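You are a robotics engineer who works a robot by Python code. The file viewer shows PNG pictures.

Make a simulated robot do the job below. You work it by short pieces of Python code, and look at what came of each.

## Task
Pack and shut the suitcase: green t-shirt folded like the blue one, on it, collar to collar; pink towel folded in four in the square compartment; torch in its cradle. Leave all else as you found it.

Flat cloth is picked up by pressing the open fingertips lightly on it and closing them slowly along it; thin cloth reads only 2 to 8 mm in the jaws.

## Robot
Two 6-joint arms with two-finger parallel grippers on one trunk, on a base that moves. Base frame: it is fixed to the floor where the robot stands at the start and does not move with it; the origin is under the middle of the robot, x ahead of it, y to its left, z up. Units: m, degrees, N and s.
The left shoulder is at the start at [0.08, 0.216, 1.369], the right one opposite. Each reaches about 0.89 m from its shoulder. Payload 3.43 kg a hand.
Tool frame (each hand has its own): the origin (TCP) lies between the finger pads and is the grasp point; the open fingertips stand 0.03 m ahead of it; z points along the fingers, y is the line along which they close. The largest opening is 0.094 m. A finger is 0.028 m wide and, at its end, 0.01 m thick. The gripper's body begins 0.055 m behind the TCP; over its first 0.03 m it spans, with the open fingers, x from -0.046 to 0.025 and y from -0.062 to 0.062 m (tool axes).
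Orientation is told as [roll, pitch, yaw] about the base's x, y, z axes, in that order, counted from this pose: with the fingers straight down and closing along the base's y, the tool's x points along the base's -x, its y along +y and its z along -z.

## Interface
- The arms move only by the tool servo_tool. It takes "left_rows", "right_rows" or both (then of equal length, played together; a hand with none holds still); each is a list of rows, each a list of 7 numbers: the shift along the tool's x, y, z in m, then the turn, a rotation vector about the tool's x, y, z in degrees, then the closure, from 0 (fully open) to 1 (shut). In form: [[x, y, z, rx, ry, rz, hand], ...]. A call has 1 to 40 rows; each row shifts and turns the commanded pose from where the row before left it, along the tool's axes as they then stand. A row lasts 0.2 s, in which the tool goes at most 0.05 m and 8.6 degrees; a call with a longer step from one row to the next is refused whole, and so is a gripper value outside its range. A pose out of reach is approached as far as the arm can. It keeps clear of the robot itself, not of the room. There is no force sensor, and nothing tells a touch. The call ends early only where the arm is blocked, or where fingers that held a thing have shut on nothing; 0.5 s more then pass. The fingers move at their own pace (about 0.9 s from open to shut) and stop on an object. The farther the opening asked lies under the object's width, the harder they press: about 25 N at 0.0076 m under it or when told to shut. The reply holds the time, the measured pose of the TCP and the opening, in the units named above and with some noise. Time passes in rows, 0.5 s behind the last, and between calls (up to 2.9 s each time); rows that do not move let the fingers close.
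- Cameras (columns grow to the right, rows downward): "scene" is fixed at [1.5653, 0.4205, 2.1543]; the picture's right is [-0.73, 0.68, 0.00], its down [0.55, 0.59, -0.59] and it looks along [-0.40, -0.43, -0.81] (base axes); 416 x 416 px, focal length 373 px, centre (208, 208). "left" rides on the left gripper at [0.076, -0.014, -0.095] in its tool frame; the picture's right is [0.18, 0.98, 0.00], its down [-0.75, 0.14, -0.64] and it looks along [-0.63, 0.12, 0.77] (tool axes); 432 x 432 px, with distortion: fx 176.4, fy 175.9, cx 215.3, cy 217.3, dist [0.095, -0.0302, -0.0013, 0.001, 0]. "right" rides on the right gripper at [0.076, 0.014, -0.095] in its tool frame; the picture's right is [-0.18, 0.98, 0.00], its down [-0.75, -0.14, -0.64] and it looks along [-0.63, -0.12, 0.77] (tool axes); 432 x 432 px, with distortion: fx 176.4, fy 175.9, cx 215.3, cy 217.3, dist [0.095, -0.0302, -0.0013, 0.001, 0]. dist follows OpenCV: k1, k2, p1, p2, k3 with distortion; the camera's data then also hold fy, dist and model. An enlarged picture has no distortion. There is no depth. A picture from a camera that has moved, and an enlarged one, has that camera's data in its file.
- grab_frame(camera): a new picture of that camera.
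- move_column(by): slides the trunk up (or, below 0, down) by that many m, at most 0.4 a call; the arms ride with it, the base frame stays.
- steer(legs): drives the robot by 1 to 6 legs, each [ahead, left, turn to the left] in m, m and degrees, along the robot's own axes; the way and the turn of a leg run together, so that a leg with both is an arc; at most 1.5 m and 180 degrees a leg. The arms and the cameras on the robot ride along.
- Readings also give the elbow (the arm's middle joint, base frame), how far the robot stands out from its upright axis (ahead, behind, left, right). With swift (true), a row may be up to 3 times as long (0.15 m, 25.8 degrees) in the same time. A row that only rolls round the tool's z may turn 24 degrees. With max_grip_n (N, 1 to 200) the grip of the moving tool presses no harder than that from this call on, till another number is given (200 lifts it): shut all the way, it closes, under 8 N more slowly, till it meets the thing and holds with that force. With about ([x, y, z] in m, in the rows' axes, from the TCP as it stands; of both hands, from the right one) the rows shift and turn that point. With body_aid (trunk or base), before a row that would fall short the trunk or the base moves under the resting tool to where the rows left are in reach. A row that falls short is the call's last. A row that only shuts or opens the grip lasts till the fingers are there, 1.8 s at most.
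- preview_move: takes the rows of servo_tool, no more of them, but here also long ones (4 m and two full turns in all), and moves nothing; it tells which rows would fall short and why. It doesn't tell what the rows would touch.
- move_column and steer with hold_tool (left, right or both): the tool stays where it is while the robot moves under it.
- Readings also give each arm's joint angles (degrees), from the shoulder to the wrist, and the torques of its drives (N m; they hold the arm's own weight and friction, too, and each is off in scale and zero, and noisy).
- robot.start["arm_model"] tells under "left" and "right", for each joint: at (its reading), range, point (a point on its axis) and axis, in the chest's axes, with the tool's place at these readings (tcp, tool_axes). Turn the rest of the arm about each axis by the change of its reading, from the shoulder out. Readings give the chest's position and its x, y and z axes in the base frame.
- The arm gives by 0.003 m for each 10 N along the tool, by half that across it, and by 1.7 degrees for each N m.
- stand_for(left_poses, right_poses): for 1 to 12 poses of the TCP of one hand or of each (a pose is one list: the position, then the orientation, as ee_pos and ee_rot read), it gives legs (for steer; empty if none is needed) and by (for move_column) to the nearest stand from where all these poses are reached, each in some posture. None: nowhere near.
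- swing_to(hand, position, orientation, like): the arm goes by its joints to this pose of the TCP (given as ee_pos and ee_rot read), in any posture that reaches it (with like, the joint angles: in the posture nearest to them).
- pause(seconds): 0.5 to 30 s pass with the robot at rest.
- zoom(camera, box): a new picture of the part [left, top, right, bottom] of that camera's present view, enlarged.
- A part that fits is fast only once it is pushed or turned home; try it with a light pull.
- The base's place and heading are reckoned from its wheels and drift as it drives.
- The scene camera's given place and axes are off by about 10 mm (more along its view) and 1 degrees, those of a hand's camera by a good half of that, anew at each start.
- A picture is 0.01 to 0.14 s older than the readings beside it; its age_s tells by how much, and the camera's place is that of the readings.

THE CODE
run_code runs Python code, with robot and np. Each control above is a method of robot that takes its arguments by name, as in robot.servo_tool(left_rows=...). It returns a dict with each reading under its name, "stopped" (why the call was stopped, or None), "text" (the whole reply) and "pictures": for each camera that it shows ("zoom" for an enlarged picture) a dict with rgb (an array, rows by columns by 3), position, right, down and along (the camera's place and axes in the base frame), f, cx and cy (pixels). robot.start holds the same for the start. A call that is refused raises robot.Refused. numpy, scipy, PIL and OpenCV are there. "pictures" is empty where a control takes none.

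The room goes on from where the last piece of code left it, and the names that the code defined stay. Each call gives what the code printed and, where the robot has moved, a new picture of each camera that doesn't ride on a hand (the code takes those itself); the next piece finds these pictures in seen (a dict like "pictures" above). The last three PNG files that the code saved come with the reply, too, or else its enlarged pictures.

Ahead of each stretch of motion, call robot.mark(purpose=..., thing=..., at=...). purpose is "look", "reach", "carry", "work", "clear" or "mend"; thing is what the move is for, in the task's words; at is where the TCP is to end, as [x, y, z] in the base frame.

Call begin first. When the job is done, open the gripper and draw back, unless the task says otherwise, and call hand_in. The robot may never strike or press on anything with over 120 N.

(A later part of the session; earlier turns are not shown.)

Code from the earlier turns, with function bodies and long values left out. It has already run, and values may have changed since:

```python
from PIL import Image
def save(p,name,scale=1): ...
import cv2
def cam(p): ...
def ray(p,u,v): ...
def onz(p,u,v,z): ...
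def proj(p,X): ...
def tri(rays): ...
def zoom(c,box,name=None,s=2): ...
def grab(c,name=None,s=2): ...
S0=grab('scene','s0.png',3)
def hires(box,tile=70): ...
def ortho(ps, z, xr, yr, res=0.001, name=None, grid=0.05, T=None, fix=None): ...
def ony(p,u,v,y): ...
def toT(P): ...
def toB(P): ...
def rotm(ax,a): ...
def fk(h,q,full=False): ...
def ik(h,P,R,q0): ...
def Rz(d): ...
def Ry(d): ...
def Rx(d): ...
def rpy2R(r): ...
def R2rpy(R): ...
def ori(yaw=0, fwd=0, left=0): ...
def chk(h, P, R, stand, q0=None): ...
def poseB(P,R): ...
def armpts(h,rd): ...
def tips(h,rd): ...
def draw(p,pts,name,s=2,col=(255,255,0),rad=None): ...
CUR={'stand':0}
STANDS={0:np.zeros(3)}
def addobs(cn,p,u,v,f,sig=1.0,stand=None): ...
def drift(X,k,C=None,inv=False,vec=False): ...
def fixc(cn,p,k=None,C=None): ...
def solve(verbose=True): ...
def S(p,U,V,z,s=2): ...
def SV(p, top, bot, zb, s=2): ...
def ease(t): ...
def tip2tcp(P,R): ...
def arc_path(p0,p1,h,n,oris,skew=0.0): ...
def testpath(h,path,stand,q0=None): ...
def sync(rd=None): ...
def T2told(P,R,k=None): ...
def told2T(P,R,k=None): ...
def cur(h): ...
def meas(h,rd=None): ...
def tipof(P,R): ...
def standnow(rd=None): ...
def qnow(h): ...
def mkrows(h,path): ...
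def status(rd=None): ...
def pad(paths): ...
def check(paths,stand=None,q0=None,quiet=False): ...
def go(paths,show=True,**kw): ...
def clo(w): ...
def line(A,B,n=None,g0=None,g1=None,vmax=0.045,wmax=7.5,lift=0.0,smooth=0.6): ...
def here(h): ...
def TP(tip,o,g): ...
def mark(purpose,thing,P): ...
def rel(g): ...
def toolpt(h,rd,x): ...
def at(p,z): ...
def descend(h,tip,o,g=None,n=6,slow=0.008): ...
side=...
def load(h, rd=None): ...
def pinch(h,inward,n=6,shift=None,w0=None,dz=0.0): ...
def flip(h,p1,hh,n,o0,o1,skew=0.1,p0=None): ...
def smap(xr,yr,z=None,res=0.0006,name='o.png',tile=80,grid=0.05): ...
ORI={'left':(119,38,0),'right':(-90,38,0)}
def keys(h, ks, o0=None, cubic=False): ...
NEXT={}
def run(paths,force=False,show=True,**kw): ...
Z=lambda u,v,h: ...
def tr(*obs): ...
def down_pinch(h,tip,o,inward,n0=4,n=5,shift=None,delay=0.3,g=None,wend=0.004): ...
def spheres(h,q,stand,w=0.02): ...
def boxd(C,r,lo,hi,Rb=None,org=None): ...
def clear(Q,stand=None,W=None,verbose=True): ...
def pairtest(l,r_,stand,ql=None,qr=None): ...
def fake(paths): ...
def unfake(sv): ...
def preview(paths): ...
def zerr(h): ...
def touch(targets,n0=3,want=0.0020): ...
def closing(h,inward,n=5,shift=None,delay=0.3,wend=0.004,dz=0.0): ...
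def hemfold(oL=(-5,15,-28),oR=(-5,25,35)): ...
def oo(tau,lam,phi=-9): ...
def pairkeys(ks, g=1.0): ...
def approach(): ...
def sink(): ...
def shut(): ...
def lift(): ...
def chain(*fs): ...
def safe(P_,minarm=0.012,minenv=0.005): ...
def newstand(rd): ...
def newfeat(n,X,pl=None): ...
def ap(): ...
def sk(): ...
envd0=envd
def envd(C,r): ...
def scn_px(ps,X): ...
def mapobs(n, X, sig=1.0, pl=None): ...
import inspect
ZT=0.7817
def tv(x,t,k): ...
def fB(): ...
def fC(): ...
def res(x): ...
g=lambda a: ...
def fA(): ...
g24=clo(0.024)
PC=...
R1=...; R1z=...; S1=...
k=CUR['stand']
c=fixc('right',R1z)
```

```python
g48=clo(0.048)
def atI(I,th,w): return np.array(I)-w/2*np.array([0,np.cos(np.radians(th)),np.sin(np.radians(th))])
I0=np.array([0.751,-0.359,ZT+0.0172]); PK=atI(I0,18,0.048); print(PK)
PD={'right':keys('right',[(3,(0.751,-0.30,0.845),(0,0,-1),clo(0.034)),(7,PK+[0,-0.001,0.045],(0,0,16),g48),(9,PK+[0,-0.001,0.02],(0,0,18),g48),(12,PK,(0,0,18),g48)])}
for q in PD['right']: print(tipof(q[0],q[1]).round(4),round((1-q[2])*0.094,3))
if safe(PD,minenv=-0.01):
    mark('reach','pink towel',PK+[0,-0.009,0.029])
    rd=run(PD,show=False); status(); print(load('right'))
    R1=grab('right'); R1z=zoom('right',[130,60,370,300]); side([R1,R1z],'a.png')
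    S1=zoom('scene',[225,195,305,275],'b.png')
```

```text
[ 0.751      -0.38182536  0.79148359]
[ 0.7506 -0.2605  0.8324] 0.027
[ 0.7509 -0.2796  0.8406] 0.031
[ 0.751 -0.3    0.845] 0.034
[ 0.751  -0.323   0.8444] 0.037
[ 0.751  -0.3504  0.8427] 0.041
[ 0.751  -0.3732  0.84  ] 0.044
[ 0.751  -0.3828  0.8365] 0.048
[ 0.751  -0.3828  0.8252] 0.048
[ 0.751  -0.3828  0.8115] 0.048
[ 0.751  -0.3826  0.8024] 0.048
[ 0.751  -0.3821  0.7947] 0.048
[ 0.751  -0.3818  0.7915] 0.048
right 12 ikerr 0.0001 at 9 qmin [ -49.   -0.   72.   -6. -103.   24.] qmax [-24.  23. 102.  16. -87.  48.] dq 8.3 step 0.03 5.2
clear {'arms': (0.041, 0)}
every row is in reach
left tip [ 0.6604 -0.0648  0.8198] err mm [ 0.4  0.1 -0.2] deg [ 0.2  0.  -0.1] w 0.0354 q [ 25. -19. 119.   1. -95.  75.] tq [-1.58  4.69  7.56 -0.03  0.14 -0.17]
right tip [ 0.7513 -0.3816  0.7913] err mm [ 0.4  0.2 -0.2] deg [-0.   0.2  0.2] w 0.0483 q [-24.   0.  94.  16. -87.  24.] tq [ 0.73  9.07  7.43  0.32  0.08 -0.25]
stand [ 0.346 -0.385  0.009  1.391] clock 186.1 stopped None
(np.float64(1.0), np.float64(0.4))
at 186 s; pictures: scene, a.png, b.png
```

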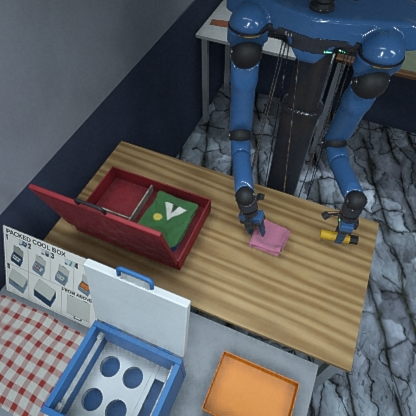

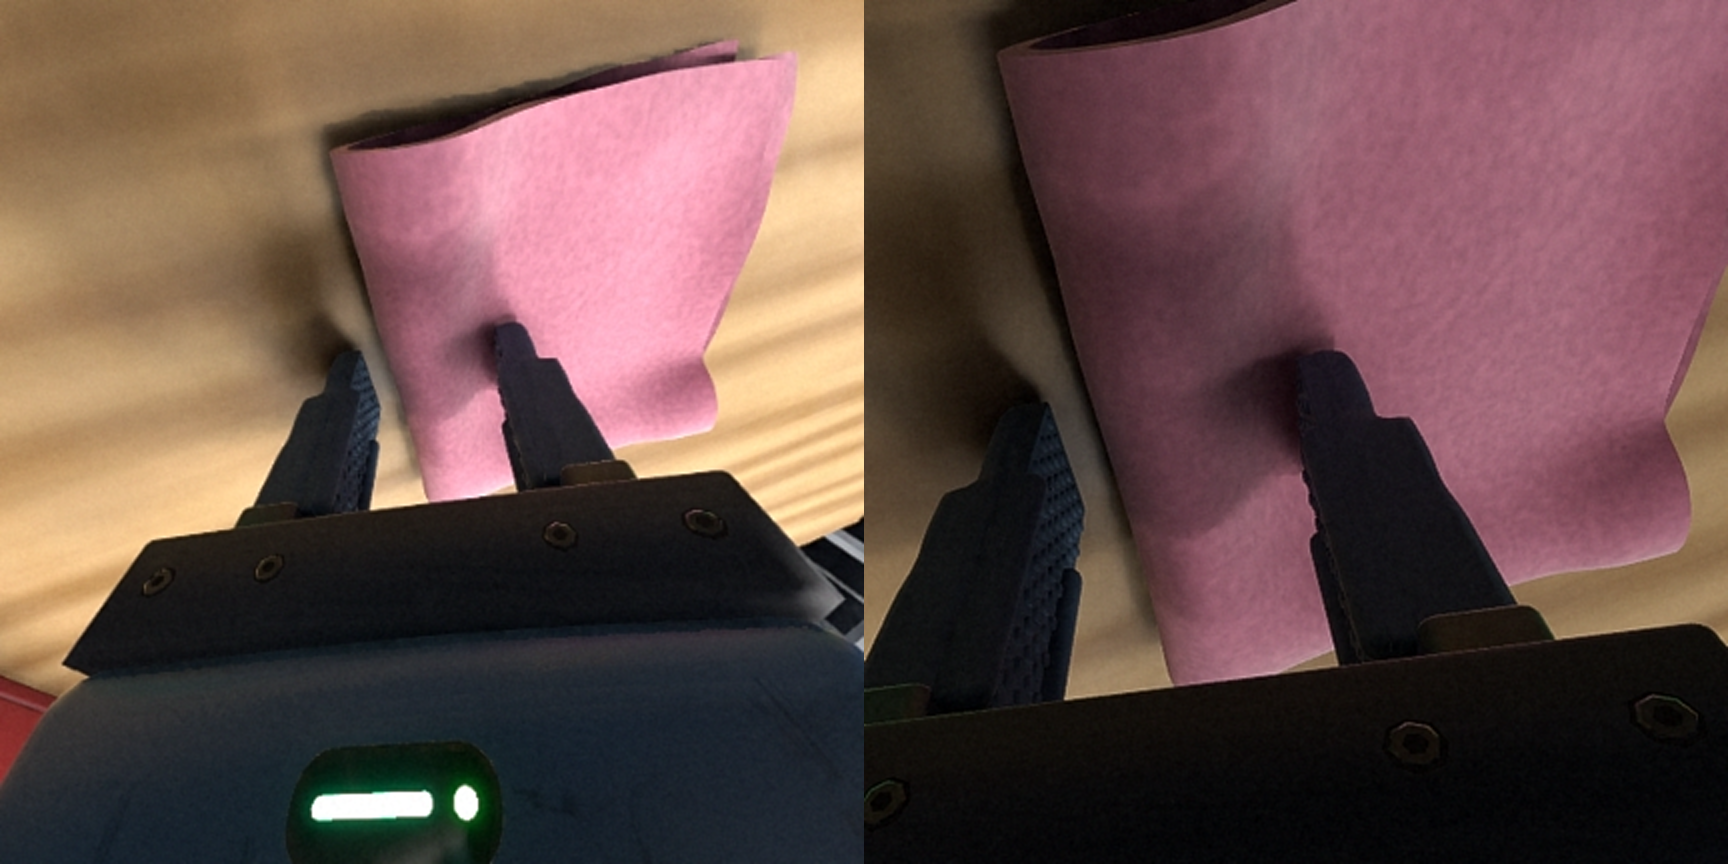

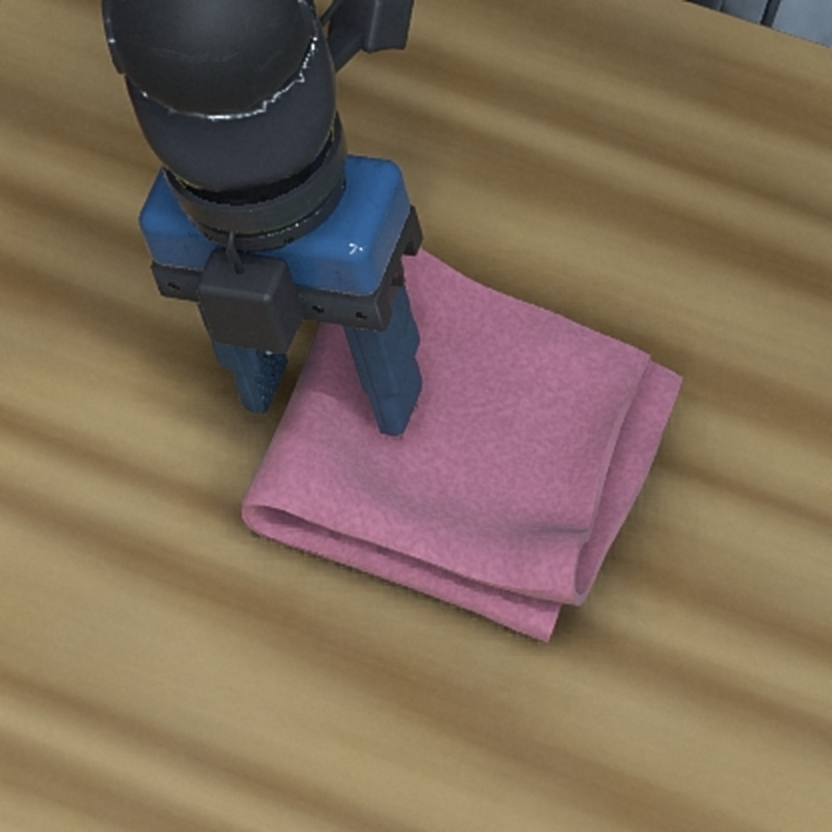

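```python
n=8; p=[]
for i in range(1,n+3):
    w=max(0.014,0.048*(1-(i-0.3)/n)); th=np.interp(w,[0.014,0.026,0.038,0.048],[28,22.5,18,18]); zi=np.interp(w,[0.014,0.038,0.048],[0.0135,0.014,0.0172])
    R_=ori(0,0,th); tip=atI([0.751,-0.359,ZT+zi],th,w)
    p.append((tip2tcp(tip,R_),R_,g48+(1-g48)*min(1,i/n))); print(round(w,3),round(th,1),tip.round(4),'outer corner',round(zi-(w+0.008)*np.sin(np.radians(th)),4))
NEXT['right']=(0,0,28)
if safe({'right':p},minenv=-0.012):
    rd=run({'right':p},show=False); status(); print(load('right'))
    R1=grab('right'); R1z=zoom('right',[110,60,350,300]); side([R1,R1z],'a.png')
    S1=zoom('scene',[225,195,305,275],'b.png')
```

```text
0.044 18.0 [ 0.751  -0.3798  0.7908] outer corner -0.0002
0.038 18.1 [ 0.751  -0.377   0.7898] outer corner -0.0002
0.032 20.3 [ 0.751  -0.3739  0.79  ] outer corner 0.0
0.026 22.6 [ 0.751  -0.3709  0.7905] outer corner 0.0008
0.02 25.3 [ 0.751  -0.3679  0.7911] outer corner 0.0017
0.014 28.0 [ 0.751  -0.3652  0.7919] outer corner 0.0032
0.014 28.0 [ 0.751  -0.3652  0.7919] outer corner 0.0032
0.014 28.0 [ 0.751  -0.3652  0.7919] outer corner 0.0032
0.014 28.0 [ 0.751  -0.3652  0.7919] outer corner 0.0032
0.014 28.0 [ 0.751  -0.3652  0.7919] outer corner 0.0032
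right 10 ikerr 0.0 at 1 qmin [-25.  -1.  93.  16. -87.  19.] qmax [-21.   0.  94.  26. -82.  25.] dq 2.8 step 0.003 2.7
clear {'r_table': (0.059, 5)}
every row is in reach
left tip [ 0.6603 -0.0647  0.8198] err mm [ 0.3  0.2 -0.2] deg [ 0.2  0.  -0.1] w 0.0354 q [ 25. -19. 119.   1. -95.  75.] tq [-0.73  4.3   7.64  0.05  0.11 -0.18]
right tip [ 0.7513 -0.3648  0.7927] err mm [0.2 0.5 0.9] deg [-0.3 -0.1 -0.3] w 0.0174 q [-21.  -1.  93.  26. -82.  20.] tq [ 0.05  7.71  6.67  0.44 -0.01 -0.24]
stand [ 0.346 -0.386  0.009  1.391] clock 188.6 stopped None
(np.float64(3.5), np.float64(2.6))
at 189 s; pictures: scene, a.png, b.png
```

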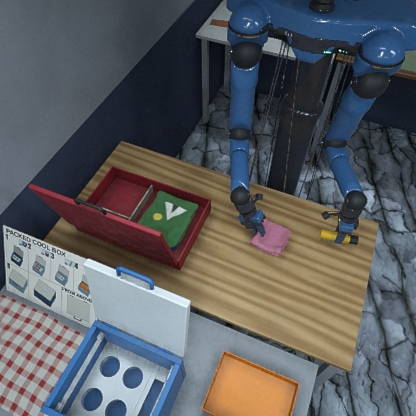

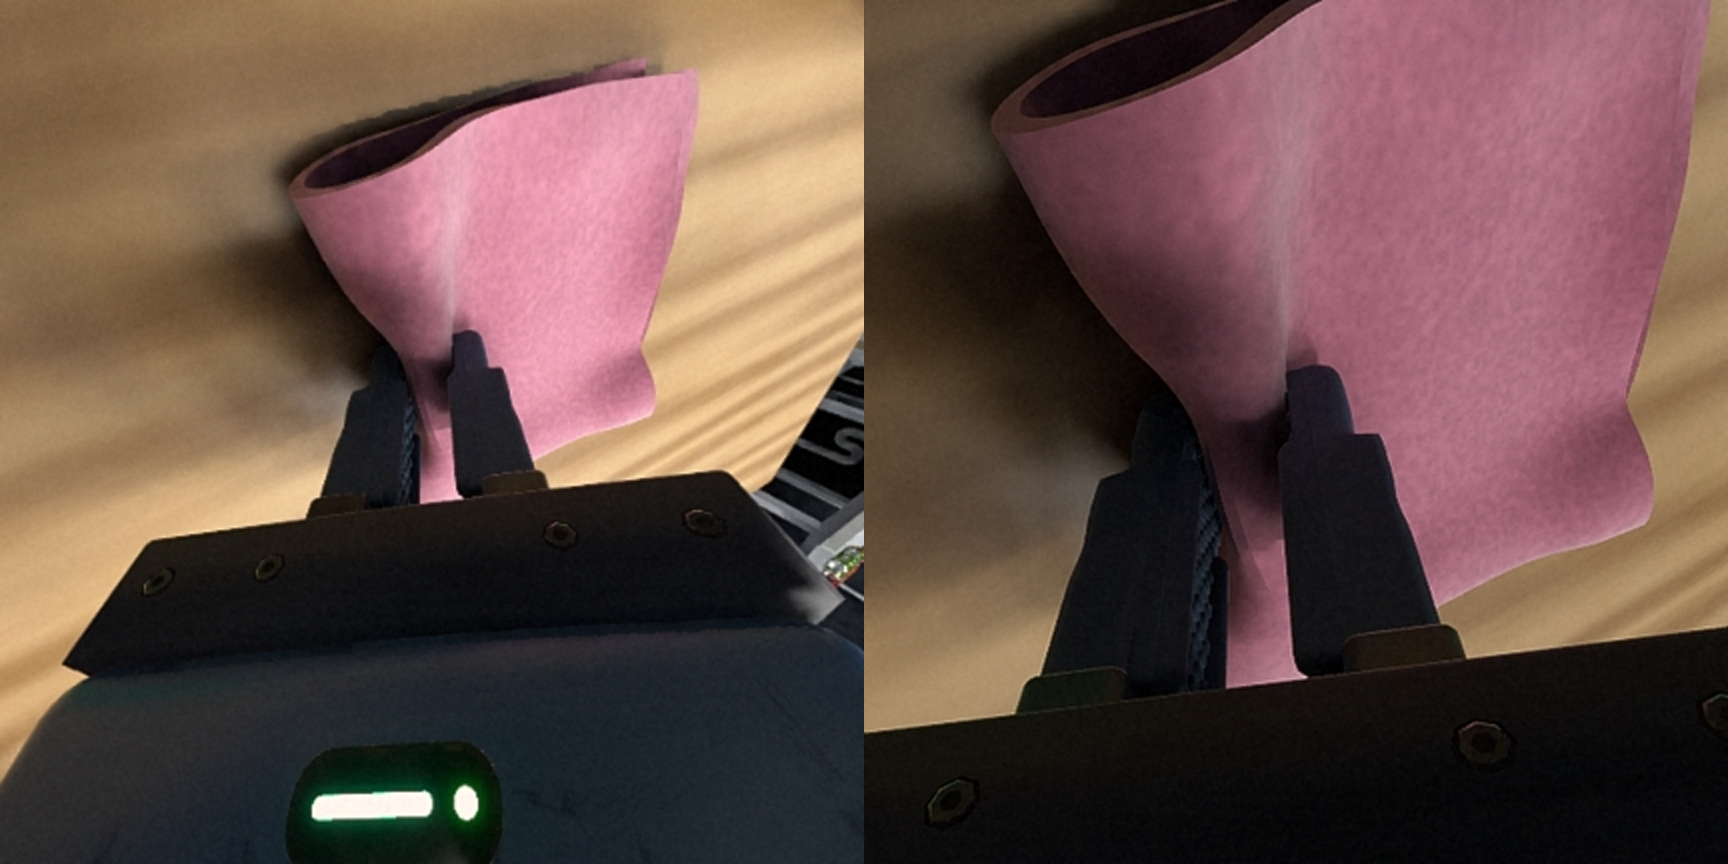

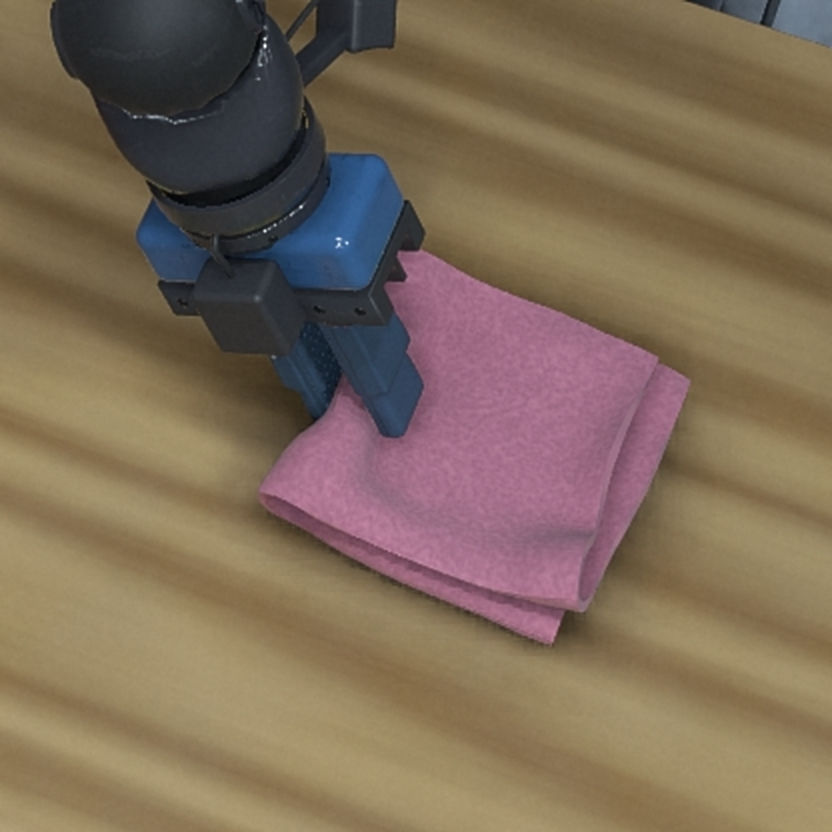

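```python
print({k:toT(v).round(3) for k,v in STANDS.items()})
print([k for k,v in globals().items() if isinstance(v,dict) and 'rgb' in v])
print(robot.start['text'][:1800] if 'text' in robot.start else robot.start.keys())
save(S0,'s0.png',3)
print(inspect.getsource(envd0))
```

```text
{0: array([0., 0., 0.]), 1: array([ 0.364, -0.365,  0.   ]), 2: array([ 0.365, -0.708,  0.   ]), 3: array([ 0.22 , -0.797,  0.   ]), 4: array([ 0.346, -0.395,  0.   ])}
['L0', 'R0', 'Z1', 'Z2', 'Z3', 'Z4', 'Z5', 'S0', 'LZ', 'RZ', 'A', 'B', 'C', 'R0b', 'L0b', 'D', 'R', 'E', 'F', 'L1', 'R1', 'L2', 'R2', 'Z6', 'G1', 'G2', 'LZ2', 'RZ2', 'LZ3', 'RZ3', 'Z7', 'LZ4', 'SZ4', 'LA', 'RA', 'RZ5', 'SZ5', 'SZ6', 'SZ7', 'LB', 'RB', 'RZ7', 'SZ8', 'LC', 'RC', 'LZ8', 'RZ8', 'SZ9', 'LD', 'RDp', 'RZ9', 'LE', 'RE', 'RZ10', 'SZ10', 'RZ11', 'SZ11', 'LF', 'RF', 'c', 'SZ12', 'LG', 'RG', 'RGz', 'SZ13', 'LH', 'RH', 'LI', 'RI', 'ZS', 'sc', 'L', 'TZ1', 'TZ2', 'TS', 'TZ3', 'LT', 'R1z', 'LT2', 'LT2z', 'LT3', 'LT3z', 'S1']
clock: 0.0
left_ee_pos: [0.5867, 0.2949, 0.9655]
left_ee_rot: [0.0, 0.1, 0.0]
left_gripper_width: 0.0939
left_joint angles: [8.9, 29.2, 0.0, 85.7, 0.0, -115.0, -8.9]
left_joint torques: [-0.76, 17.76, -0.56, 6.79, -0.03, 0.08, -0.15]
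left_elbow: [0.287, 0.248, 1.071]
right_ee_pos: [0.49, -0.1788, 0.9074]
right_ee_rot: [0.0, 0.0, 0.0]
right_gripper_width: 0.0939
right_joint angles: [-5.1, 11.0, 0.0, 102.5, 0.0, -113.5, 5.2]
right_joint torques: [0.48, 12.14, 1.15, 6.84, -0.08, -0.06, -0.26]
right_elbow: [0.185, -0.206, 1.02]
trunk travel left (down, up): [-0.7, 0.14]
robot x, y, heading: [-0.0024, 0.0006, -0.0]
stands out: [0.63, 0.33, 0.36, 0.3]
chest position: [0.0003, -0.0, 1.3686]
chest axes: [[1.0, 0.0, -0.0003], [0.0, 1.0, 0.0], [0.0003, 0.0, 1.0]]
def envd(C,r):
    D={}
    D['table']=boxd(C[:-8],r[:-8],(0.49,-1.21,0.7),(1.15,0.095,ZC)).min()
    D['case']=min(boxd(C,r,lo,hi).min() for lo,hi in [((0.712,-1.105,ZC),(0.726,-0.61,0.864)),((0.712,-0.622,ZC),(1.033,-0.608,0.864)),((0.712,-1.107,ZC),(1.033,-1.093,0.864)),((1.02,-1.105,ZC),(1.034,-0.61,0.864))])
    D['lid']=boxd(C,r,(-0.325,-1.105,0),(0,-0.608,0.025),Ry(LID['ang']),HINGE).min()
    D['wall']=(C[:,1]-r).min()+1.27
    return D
at 189 s; pictures: s0.png
```

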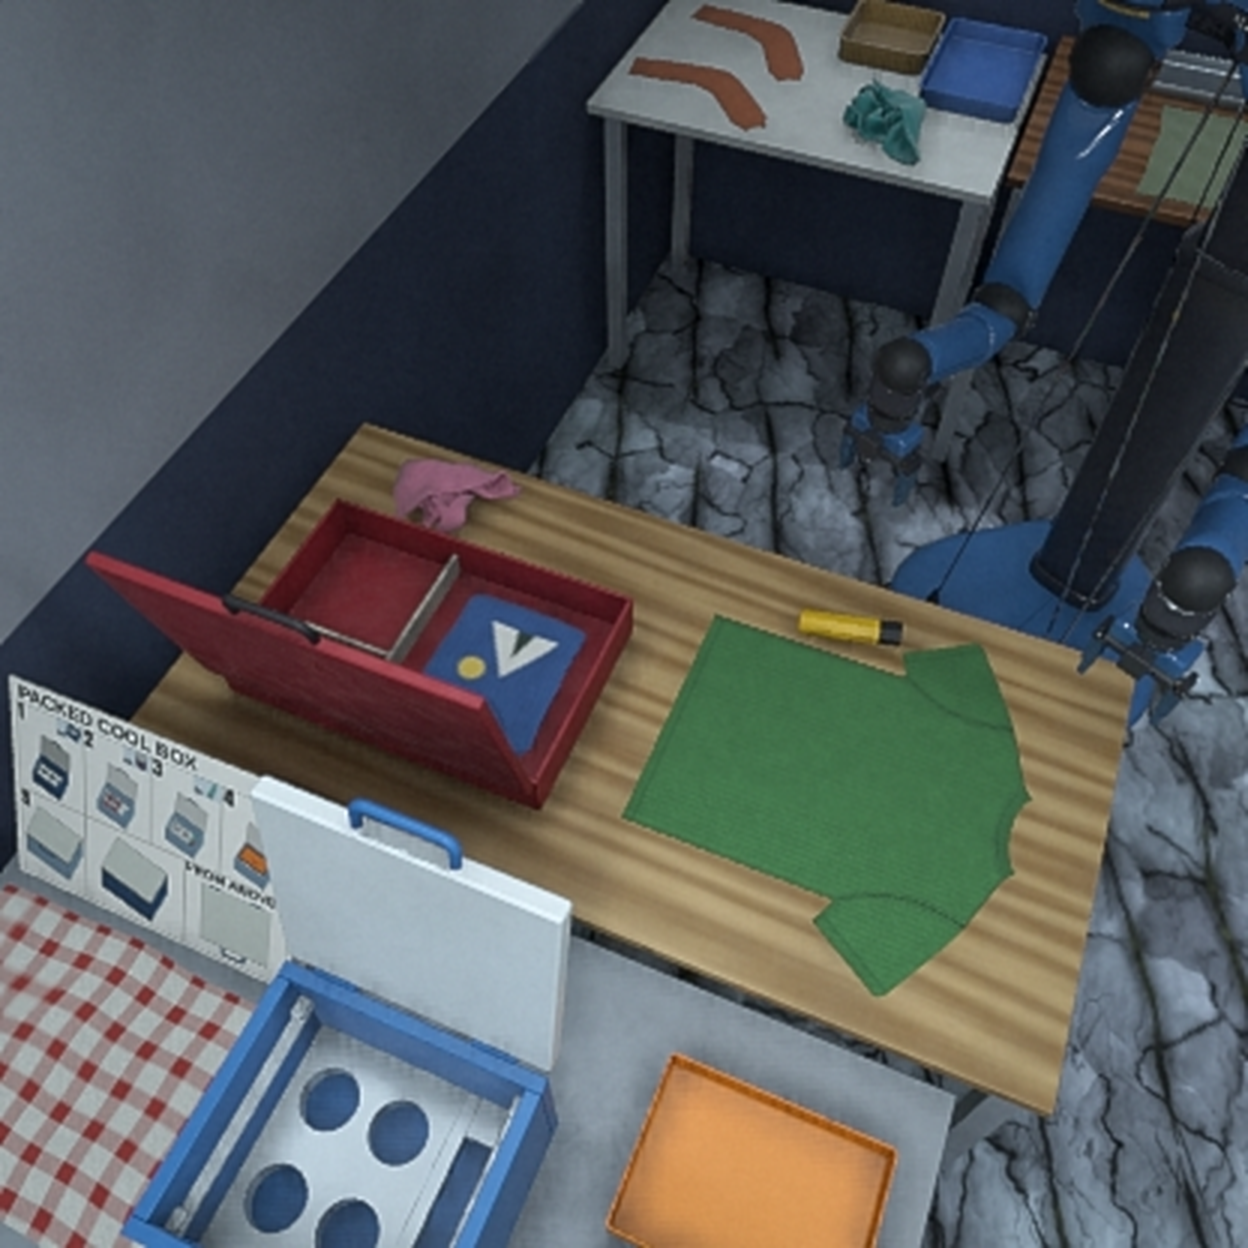

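```python
c=fixc('scene',S0)
for z in (0.1,0.2,0.3):
    print(z,[onz(c,u/3,v/3,z)[:2].round(2).tolist() for u,v in [(890,585),(915,550),(970,530),(1045,520),(1075,570),(1130,725),(1155,690),(933,597)]])
def after(Pt,st0,st1):
    d=Rz(st1[2]-st0[2])@(np.array(Pt)-[st0[0],st0[1],0]); return d+[st1[0],st1[1],0]
st0=standnow(); 
for st1 in [(0.35,-0.78,-20,st0[3]),(0.35,-0.76,-22,st0[3]),(0.36,-0.75,-24,st0[3])]:
    o=[]
    for h,tip,oo_ in [('left',(0.982,-1.0,0.797),oo(-11,0,90)),('left',(0.975,-1.0,0.87),oo(-12,0,90)),('right',(0.82,-1.045,0.80),(0,0,8)),('right',(0.82,-0.935,0.99),(0,15,15)),('right',(0.82,-0.935,0.92),(0,3,25))]:
        R_=ori(*oo_); q,e=testpath(h,[(tip2tcp(np.array(tip),R_),R_)],st1); o.append((q[0].round(0).tolist(),float(e[0].round(4))))
    print(st1,o); print('leg rel',(Rz(-st1[2])@np.array([0.53-st1[0],-1.13-st1[1],0])).round(3),'hand now',after((0.82,-0.935,0.99),st1,st0).round(3))
```

```text
0.1 [[0.05, -0.31], [-0.08, -0.34], [-0.22, -0.29], [-0.38, -0.19], [-0.3, -0.05], [-0.03, 0.27], [-0.15, 0.26], [0.0, -0.22]]
0.2 [[0.12, -0.28], [0.0, -0.3], [-0.13, -0.25], [-0.28, -0.16], [-0.21, -0.03], [0.04, 0.28], [-0.07, 0.27], [0.08, -0.19]]
0.3 [[0.2, -0.24], [0.08, -0.27], [-0.05, -0.22], [-0.19, -0.13], [-0.12, -0.0], [0.12, 0.28], [0.02, 0.27], [0.16, -0.16]]
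(0.35, -0.78, -20, np.float64(1.3907)) [([-22.0, 58.0, 2.0, -9.0, -50.0, 137.0], 0.0095), ([-23.0, 41.0, 48.0, -8.0, -80.0, 133.0], 0.0), ([-12.0, 19.0, 72.0, 8.0, -93.0, -8.0], 0.0), ([-22.0, 15.0, 111.0, 15.0, -110.0, 9.0], 0.0001), ([-17.0, 18.0, 92.0, 26.0, -107.0, 5.0], 0.0)]
leg rel [ 0.289 -0.267  0.   ] hand now [ 0.84 -0.37  0.99]
(0.35, -0.76, -22, np.float64(1.3907)) [([-21.0, 44.0, 30.0, -8.0, -65.0, 136.0], 0.0131), ([-22.0, 42.0, 45.0, -8.0, -79.0, 135.0], 0.0), ([-12.0, 21.0, 69.0, 8.0, -92.0, -10.0], 0.0), ([-21.0, 16.0, 109.0, 16.0, -110.0, 7.0], 0.0), ([-17.0, 19.0, 90.0, 26.0, -107.0, 3.0], 0.0)]
leg rel [ 0.305 -0.276  0.   ] hand now [ 0.847 -0.372  0.99 ]
(0.36, -0.75, -24, np.float64(1.3907)) [([-21.0, 56.0, 4.0, -10.0, -53.0, 140.0], 0.0069), ([-22.0, 40.0, 49.0, -9.0, -81.0, 136.0], 0.0), ([-12.0, 21.0, 69.0, 8.0, -92.0, -12.0], 0.0), ([-22.0, 16.0, 110.0, 16.0, -110.0, 6.0], 0.0), ([-17.0, 19.0, 90.0, 27.0, -108.0, 2.0], 0.0)]
leg rel [ 0.31  -0.278  0.   ] hand now [ 0.841 -0.367  0.99 ]
at 189 s; pictures: none, as the robot has not moved
```

```python
st1=(0.36,-0.805,-21,st0[3])
for h,tip,oo_ in [('left',(0.982,-1.0,0.797),oo(-11,0,90)),('right',(0.82,-1.045,0.80),(0,0,8)),('right',(0.82,-0.945,0.99),(0,15,15))]:
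    R_=ori(*oo_); q,e=testpath(h,[(tip2tcp(np.array(tip),R_),R_)],st1); print(h,q[0].round(0),e.round(4))
def orot(o,a):
    l=Rz(a)@np.array([o[1],o[2],0]); return (o[0]+a,l[0],l[1])
RU=after((0.82,-0.945,0.995),st1,st0); oRU=orot((0,15,15),21)
LU=after((0.78,-0.675,0.905),st1,st0); oLU=orot(oo(-10,0,90),21); print(RU,oRU,LU,oLU)
t0=tipof(*cur('right'))
PE={'right':keys('right',[(3,t0+[0.002,0.012,0.035],(1,1,28),1),(7,t0+[0.015,0.025,0.105],(8,4,25),1),(13,RU,oRU,1)]),
    'left':keys('left',[(13,LU,oLU,1)])}
print(safe(PE,minenv=-0.012))
```

```text
left [-20.  40.  36.  -8. -68. 133.] [0.]
right [-16.  18.  74.   8. -93.  -5.] [0.]
right [ -25.   15.  112.   15. -110.   11.] [0.]
[ 0.82515189 -0.35132415  0.995     ] (21, np.float64(8.628187154278523), np.float64(19.379225640637532)) [ 0.69101105 -0.11361375  0.905     ] (111, np.float64(9.335804264972017), np.float64(3.5836794954530022))
right 13 ikerr 0.0 at 12 qmin [ -27.   -1.   94.   15. -110.   11.] qmax [-21.  15. 113.  26. -82.  24.] dq 3.5 step 0.025 3.5
left 13 ikerr 0.0002 at 9 qmin [  10.  -19.  119.   -2. -106.   75.] qmax [ 25. -17. 133.   1. -95. 100.] dq 2.9 step 0.012 1.4
clear {}
every row is in reach
True
at 189 s; pictures: scene
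```

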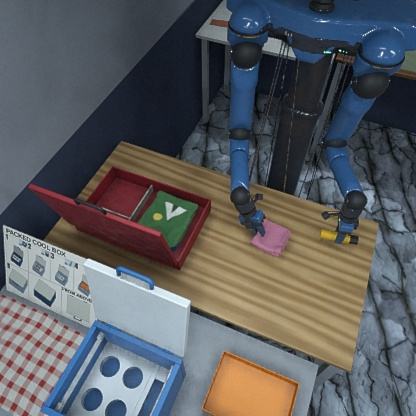

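```python
mark('carry','pink towel',(0.82,-1.045,0.83))
rd=run(PE,show=False); status()
R1=grab('right'); L1=grab('left'); side([L1,R1],'a.png')
S1=zoom('scene',[215,165,315,265],'b.png')
```

```text
left tip [ 0.6917 -0.1138  0.9048] err mm [ 0.7 -0.2 -0.2] deg [ 0.1 -0.1 -0.2] w 0.0354 q [  10.  -17.  133.   -2. -105.  100.] tq [-0.57  5.06  6.95  0.01  0.28 -0.18]
right tip [ 0.8256 -0.3509  0.9949] err mm [ 0.5  0.4 -0.2] deg [ 0.1  0.1 -0.1] w 0.0114 q [ -25.   15.  112.   15. -110.   12.] tq [ 0.55 13.41  6.45  0.19  0.35 -0.36]
stand [ 0.346 -0.385  0.009  1.391] clock 191.6 stopped None
at 193 s; pictures: scene, a.png, b.png
```

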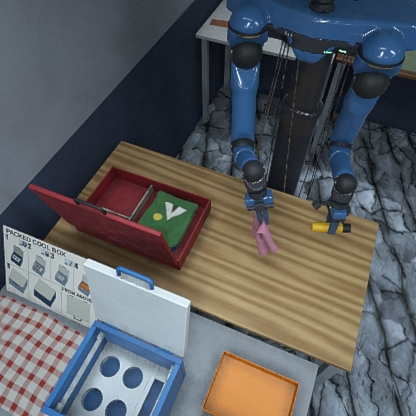

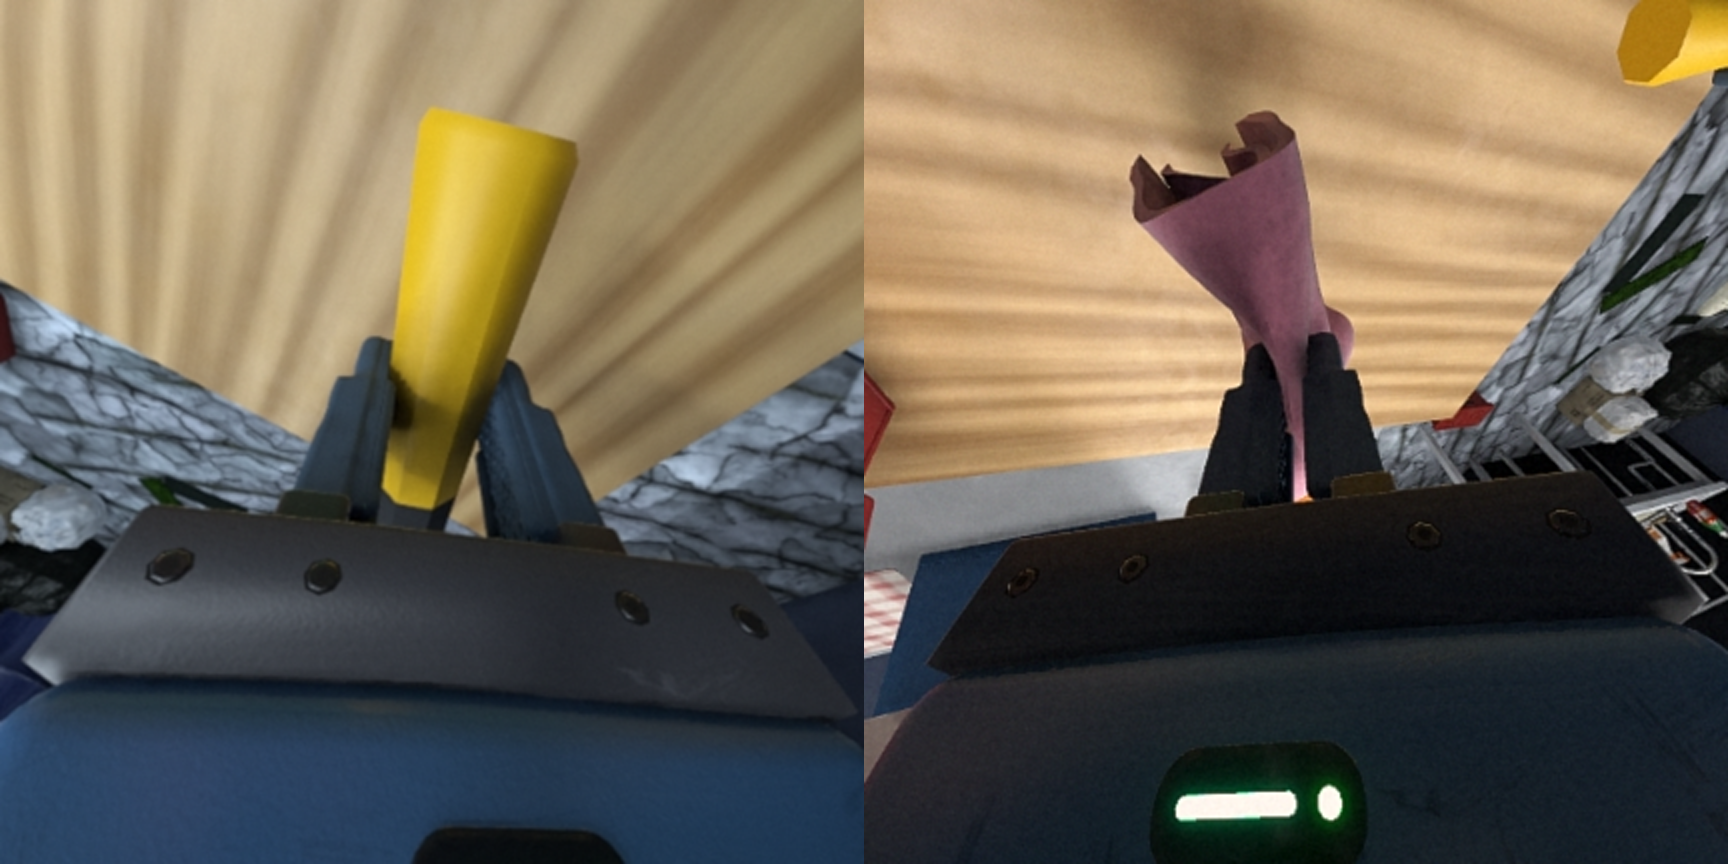

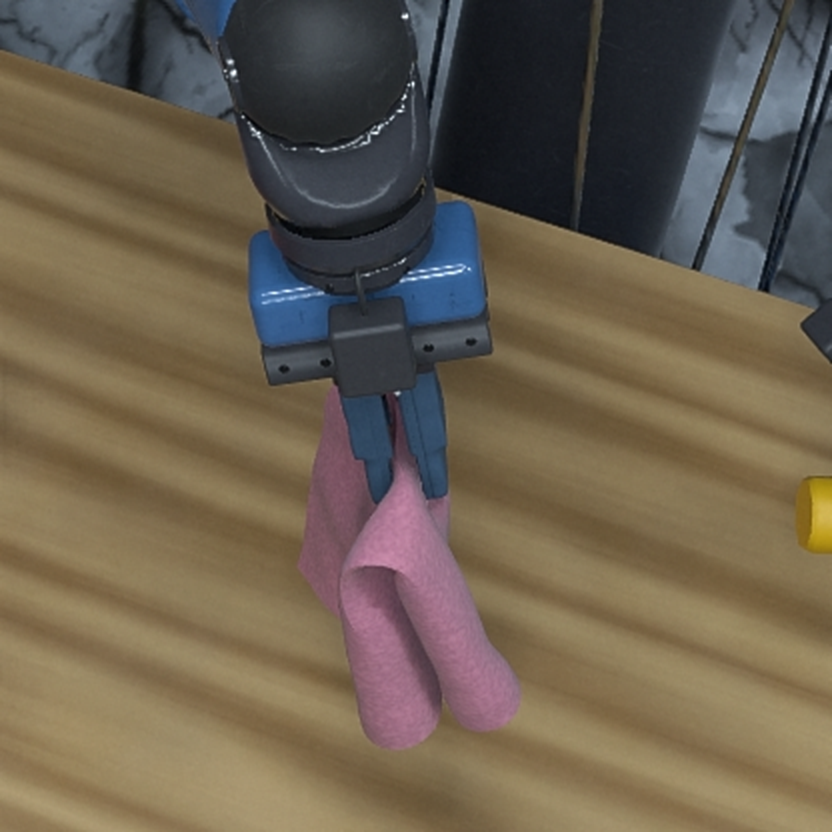

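```python
R1z=zoom('right',[110,40,270,200],'a.png')
k=CUR['stand']
# epipolar help: scene rays drawn into the hand picture at several heights
cs=fixc('scene',S1); cr=fixc('right',R1z)
im=cv2.resize(np.asarray(R1z['rgb']).astype(np.uint8),None,fx=2,fy=2,interpolation=cv2.INTER_CUBIC); im=(255*(im/255.)**0.65).astype(np.uint8)
for (u,v),col in [((298,566),(255,255,0)),((400,748),(0,255,0)),((490,728),(0,255,255)),((336,615),(255,0,0))]:
    for z in np.arange(0.85,0.95,0.01):
        a,b=proj(cr,onz(cs,u/2,v/2,z))[0]*2; cv2.circle(im,(int(a),int(b)),2,col,-1); cv2.putText(im,'%d'%round(z*100),(int(a)+3,int(b)),cv2.FONT_HERSHEY_SIMPLEX,0.35,col,1)
Image.fromarray(im).save('a.png')
```

```text
at 193 s; pictures: a.png
```

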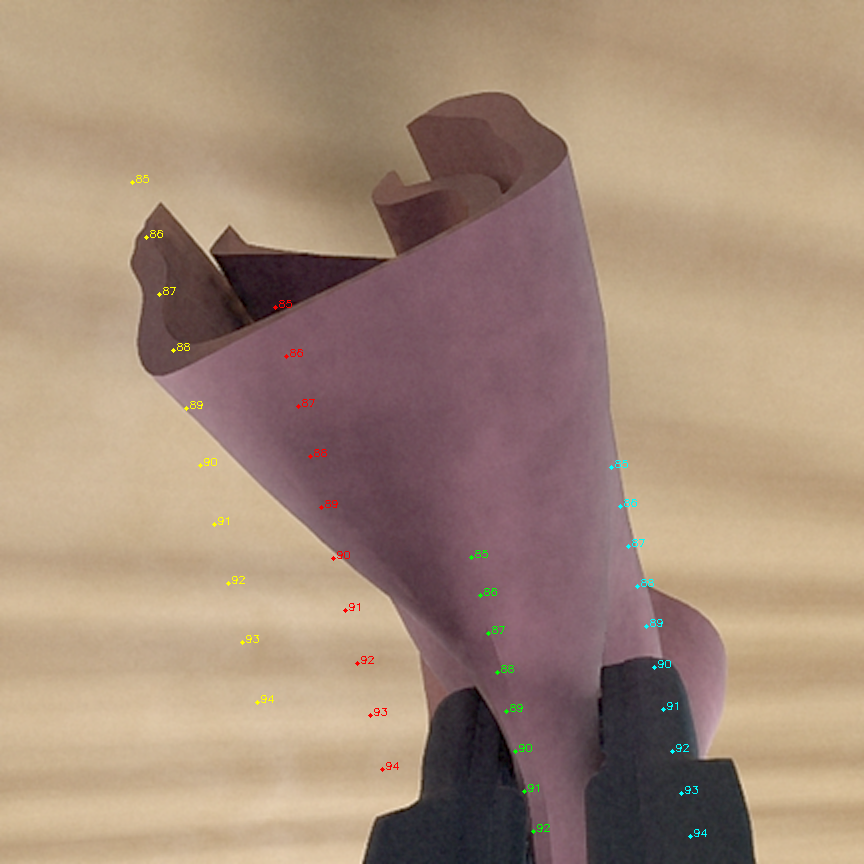

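```python
def leg(st0,st1):
    d=(Rz(-st0[2])@np.array([st1[0]-st0[0],st1[1]-st0[1],0]))[:2]; th=np.radians(st1[2]-st0[2])
    V=np.eye(2) if abs(th)<1e-6 else np.array([[np.sin(th),-(1-np.cos(th))],[1-np.cos(th),np.sin(th)]])/th
    return [float(x) for x in np.linalg.solve(V,d)]+[float(st1[2]-st0[2])]
st0=standnow(); st1=(0.355,-0.705,-21,st0[3]); lg=leg(st0,st1); print(lg, after(tipof(*cur('right')),st0,st1))
rd=robot.steer(legs=[lg]); print(rd['stopped']); newstand(rd)
for h in ORI: ORI[h]=orot(ORI[h],-21)
status(); print(ORI)
R1=grab('right'); L1=grab('left'); side([L1,R1],'a.png')
S1=zoom('scene',[80,130,220,270],'b.png')
```

```text
[0.06760535142047715, -0.31438488441096635, -21.009225032220712] [ 0.81464614 -0.84506918  0.995     ]
None
left tip [ 0.7769 -0.5818  0.9053] err mm [0. 0. 0.] deg [0. 0. 0.] w 0.0354 q [  10.  -17.  133.   -2. -106.  100.] tq [-1.51  4.93  7.12 -0.15  0.25 -0.2 ]
right tip [ 0.8125 -0.8522  0.9945] err mm [0. 0. 0.] deg [0. 0. 0.] w 0.0111 q [ -25.   15.  112.   14. -110.   12.] tq [ 0.72 12.75  6.73  0.14  0.33 -0.09]
stand [  0.354  -0.706 -21.895   1.391] clock 195.3 stopped None
{'left': (90, np.float64(10.0), np.float64(-1.7643160078537384e-16)), 'right': (0, np.float64(15.000000000000002), np.float64(15.000000000000004))}
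at 196 s; pictures: scene, a.png, b.png
```

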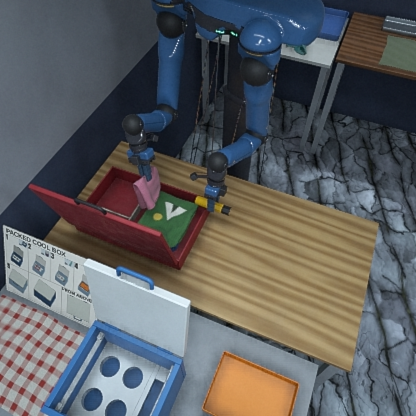

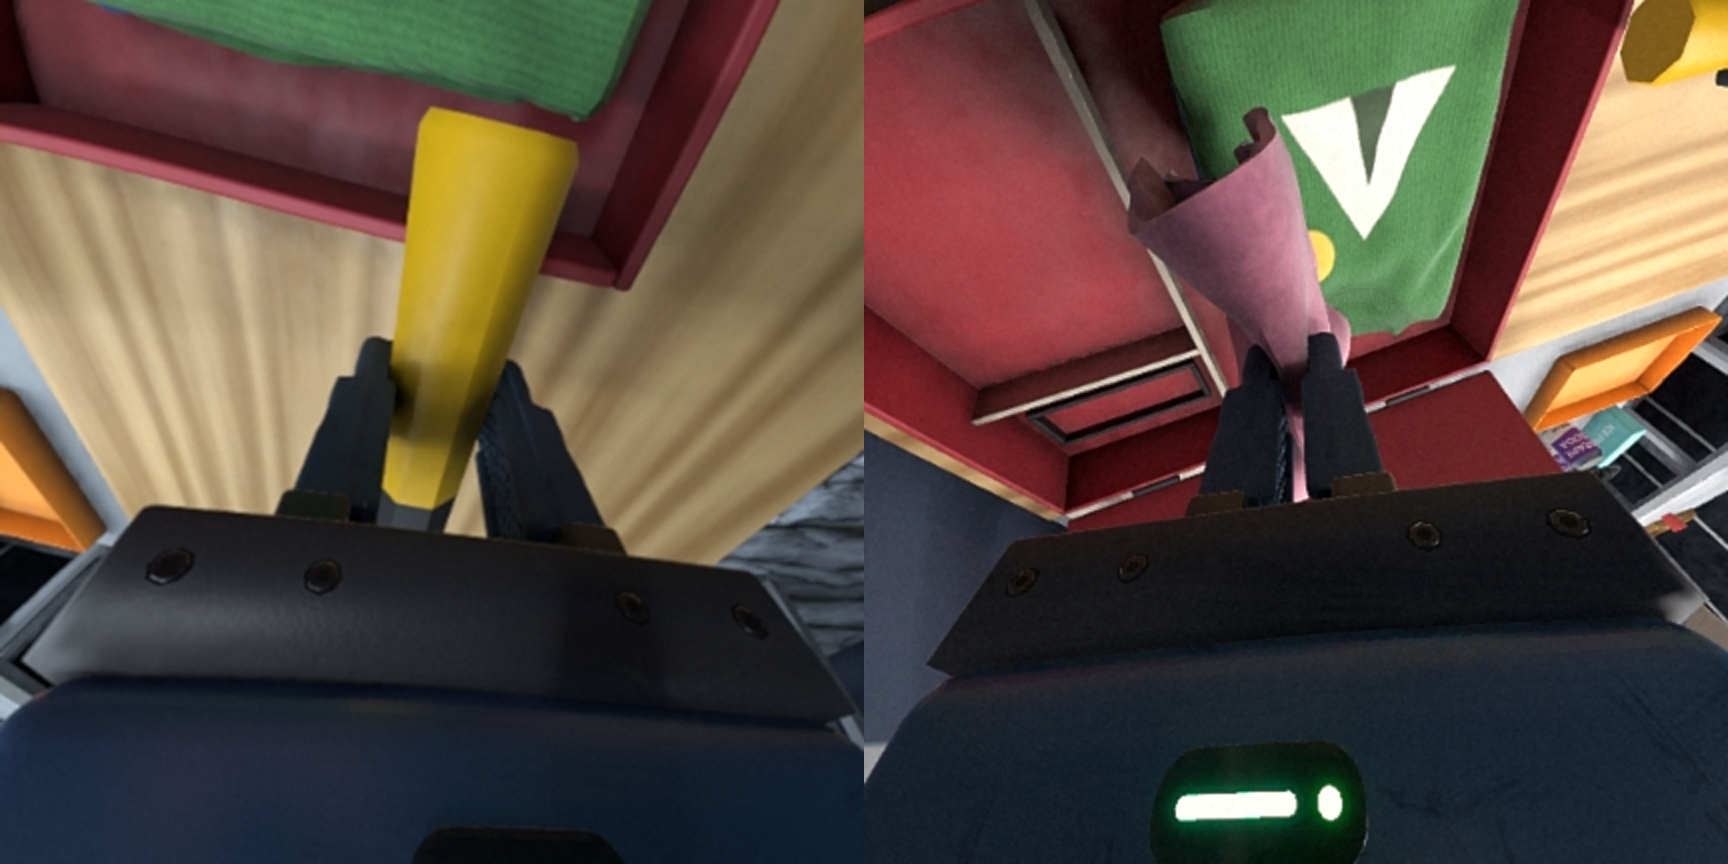

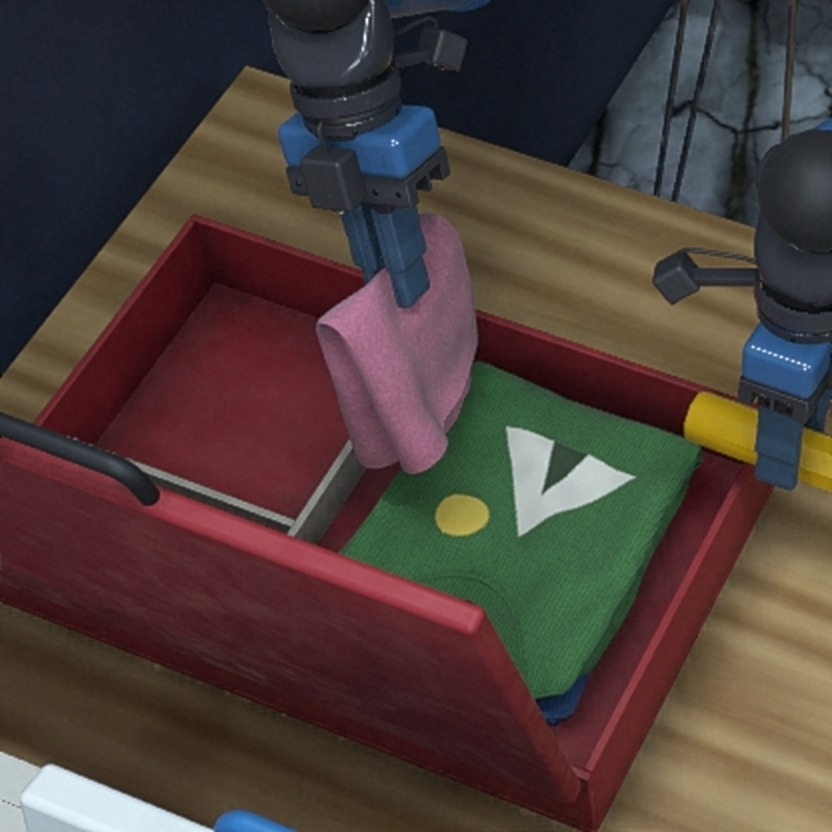

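```python
RC1=zoom('right',[50,140,190,280]); RC2=zoom('right',[170,10,310,150]); side([RC1,RC2],'a.png')
LC1=zoom('left',[270,100,350,180]); LC2=zoom('left',[0,0,100,100]); side([LC1,LC2],'c.png')
SC1=zoom('scene',[85,155,165,235],'b.png')
```

```text
at 196 s; pictures: a.png, c.png, b.png
```

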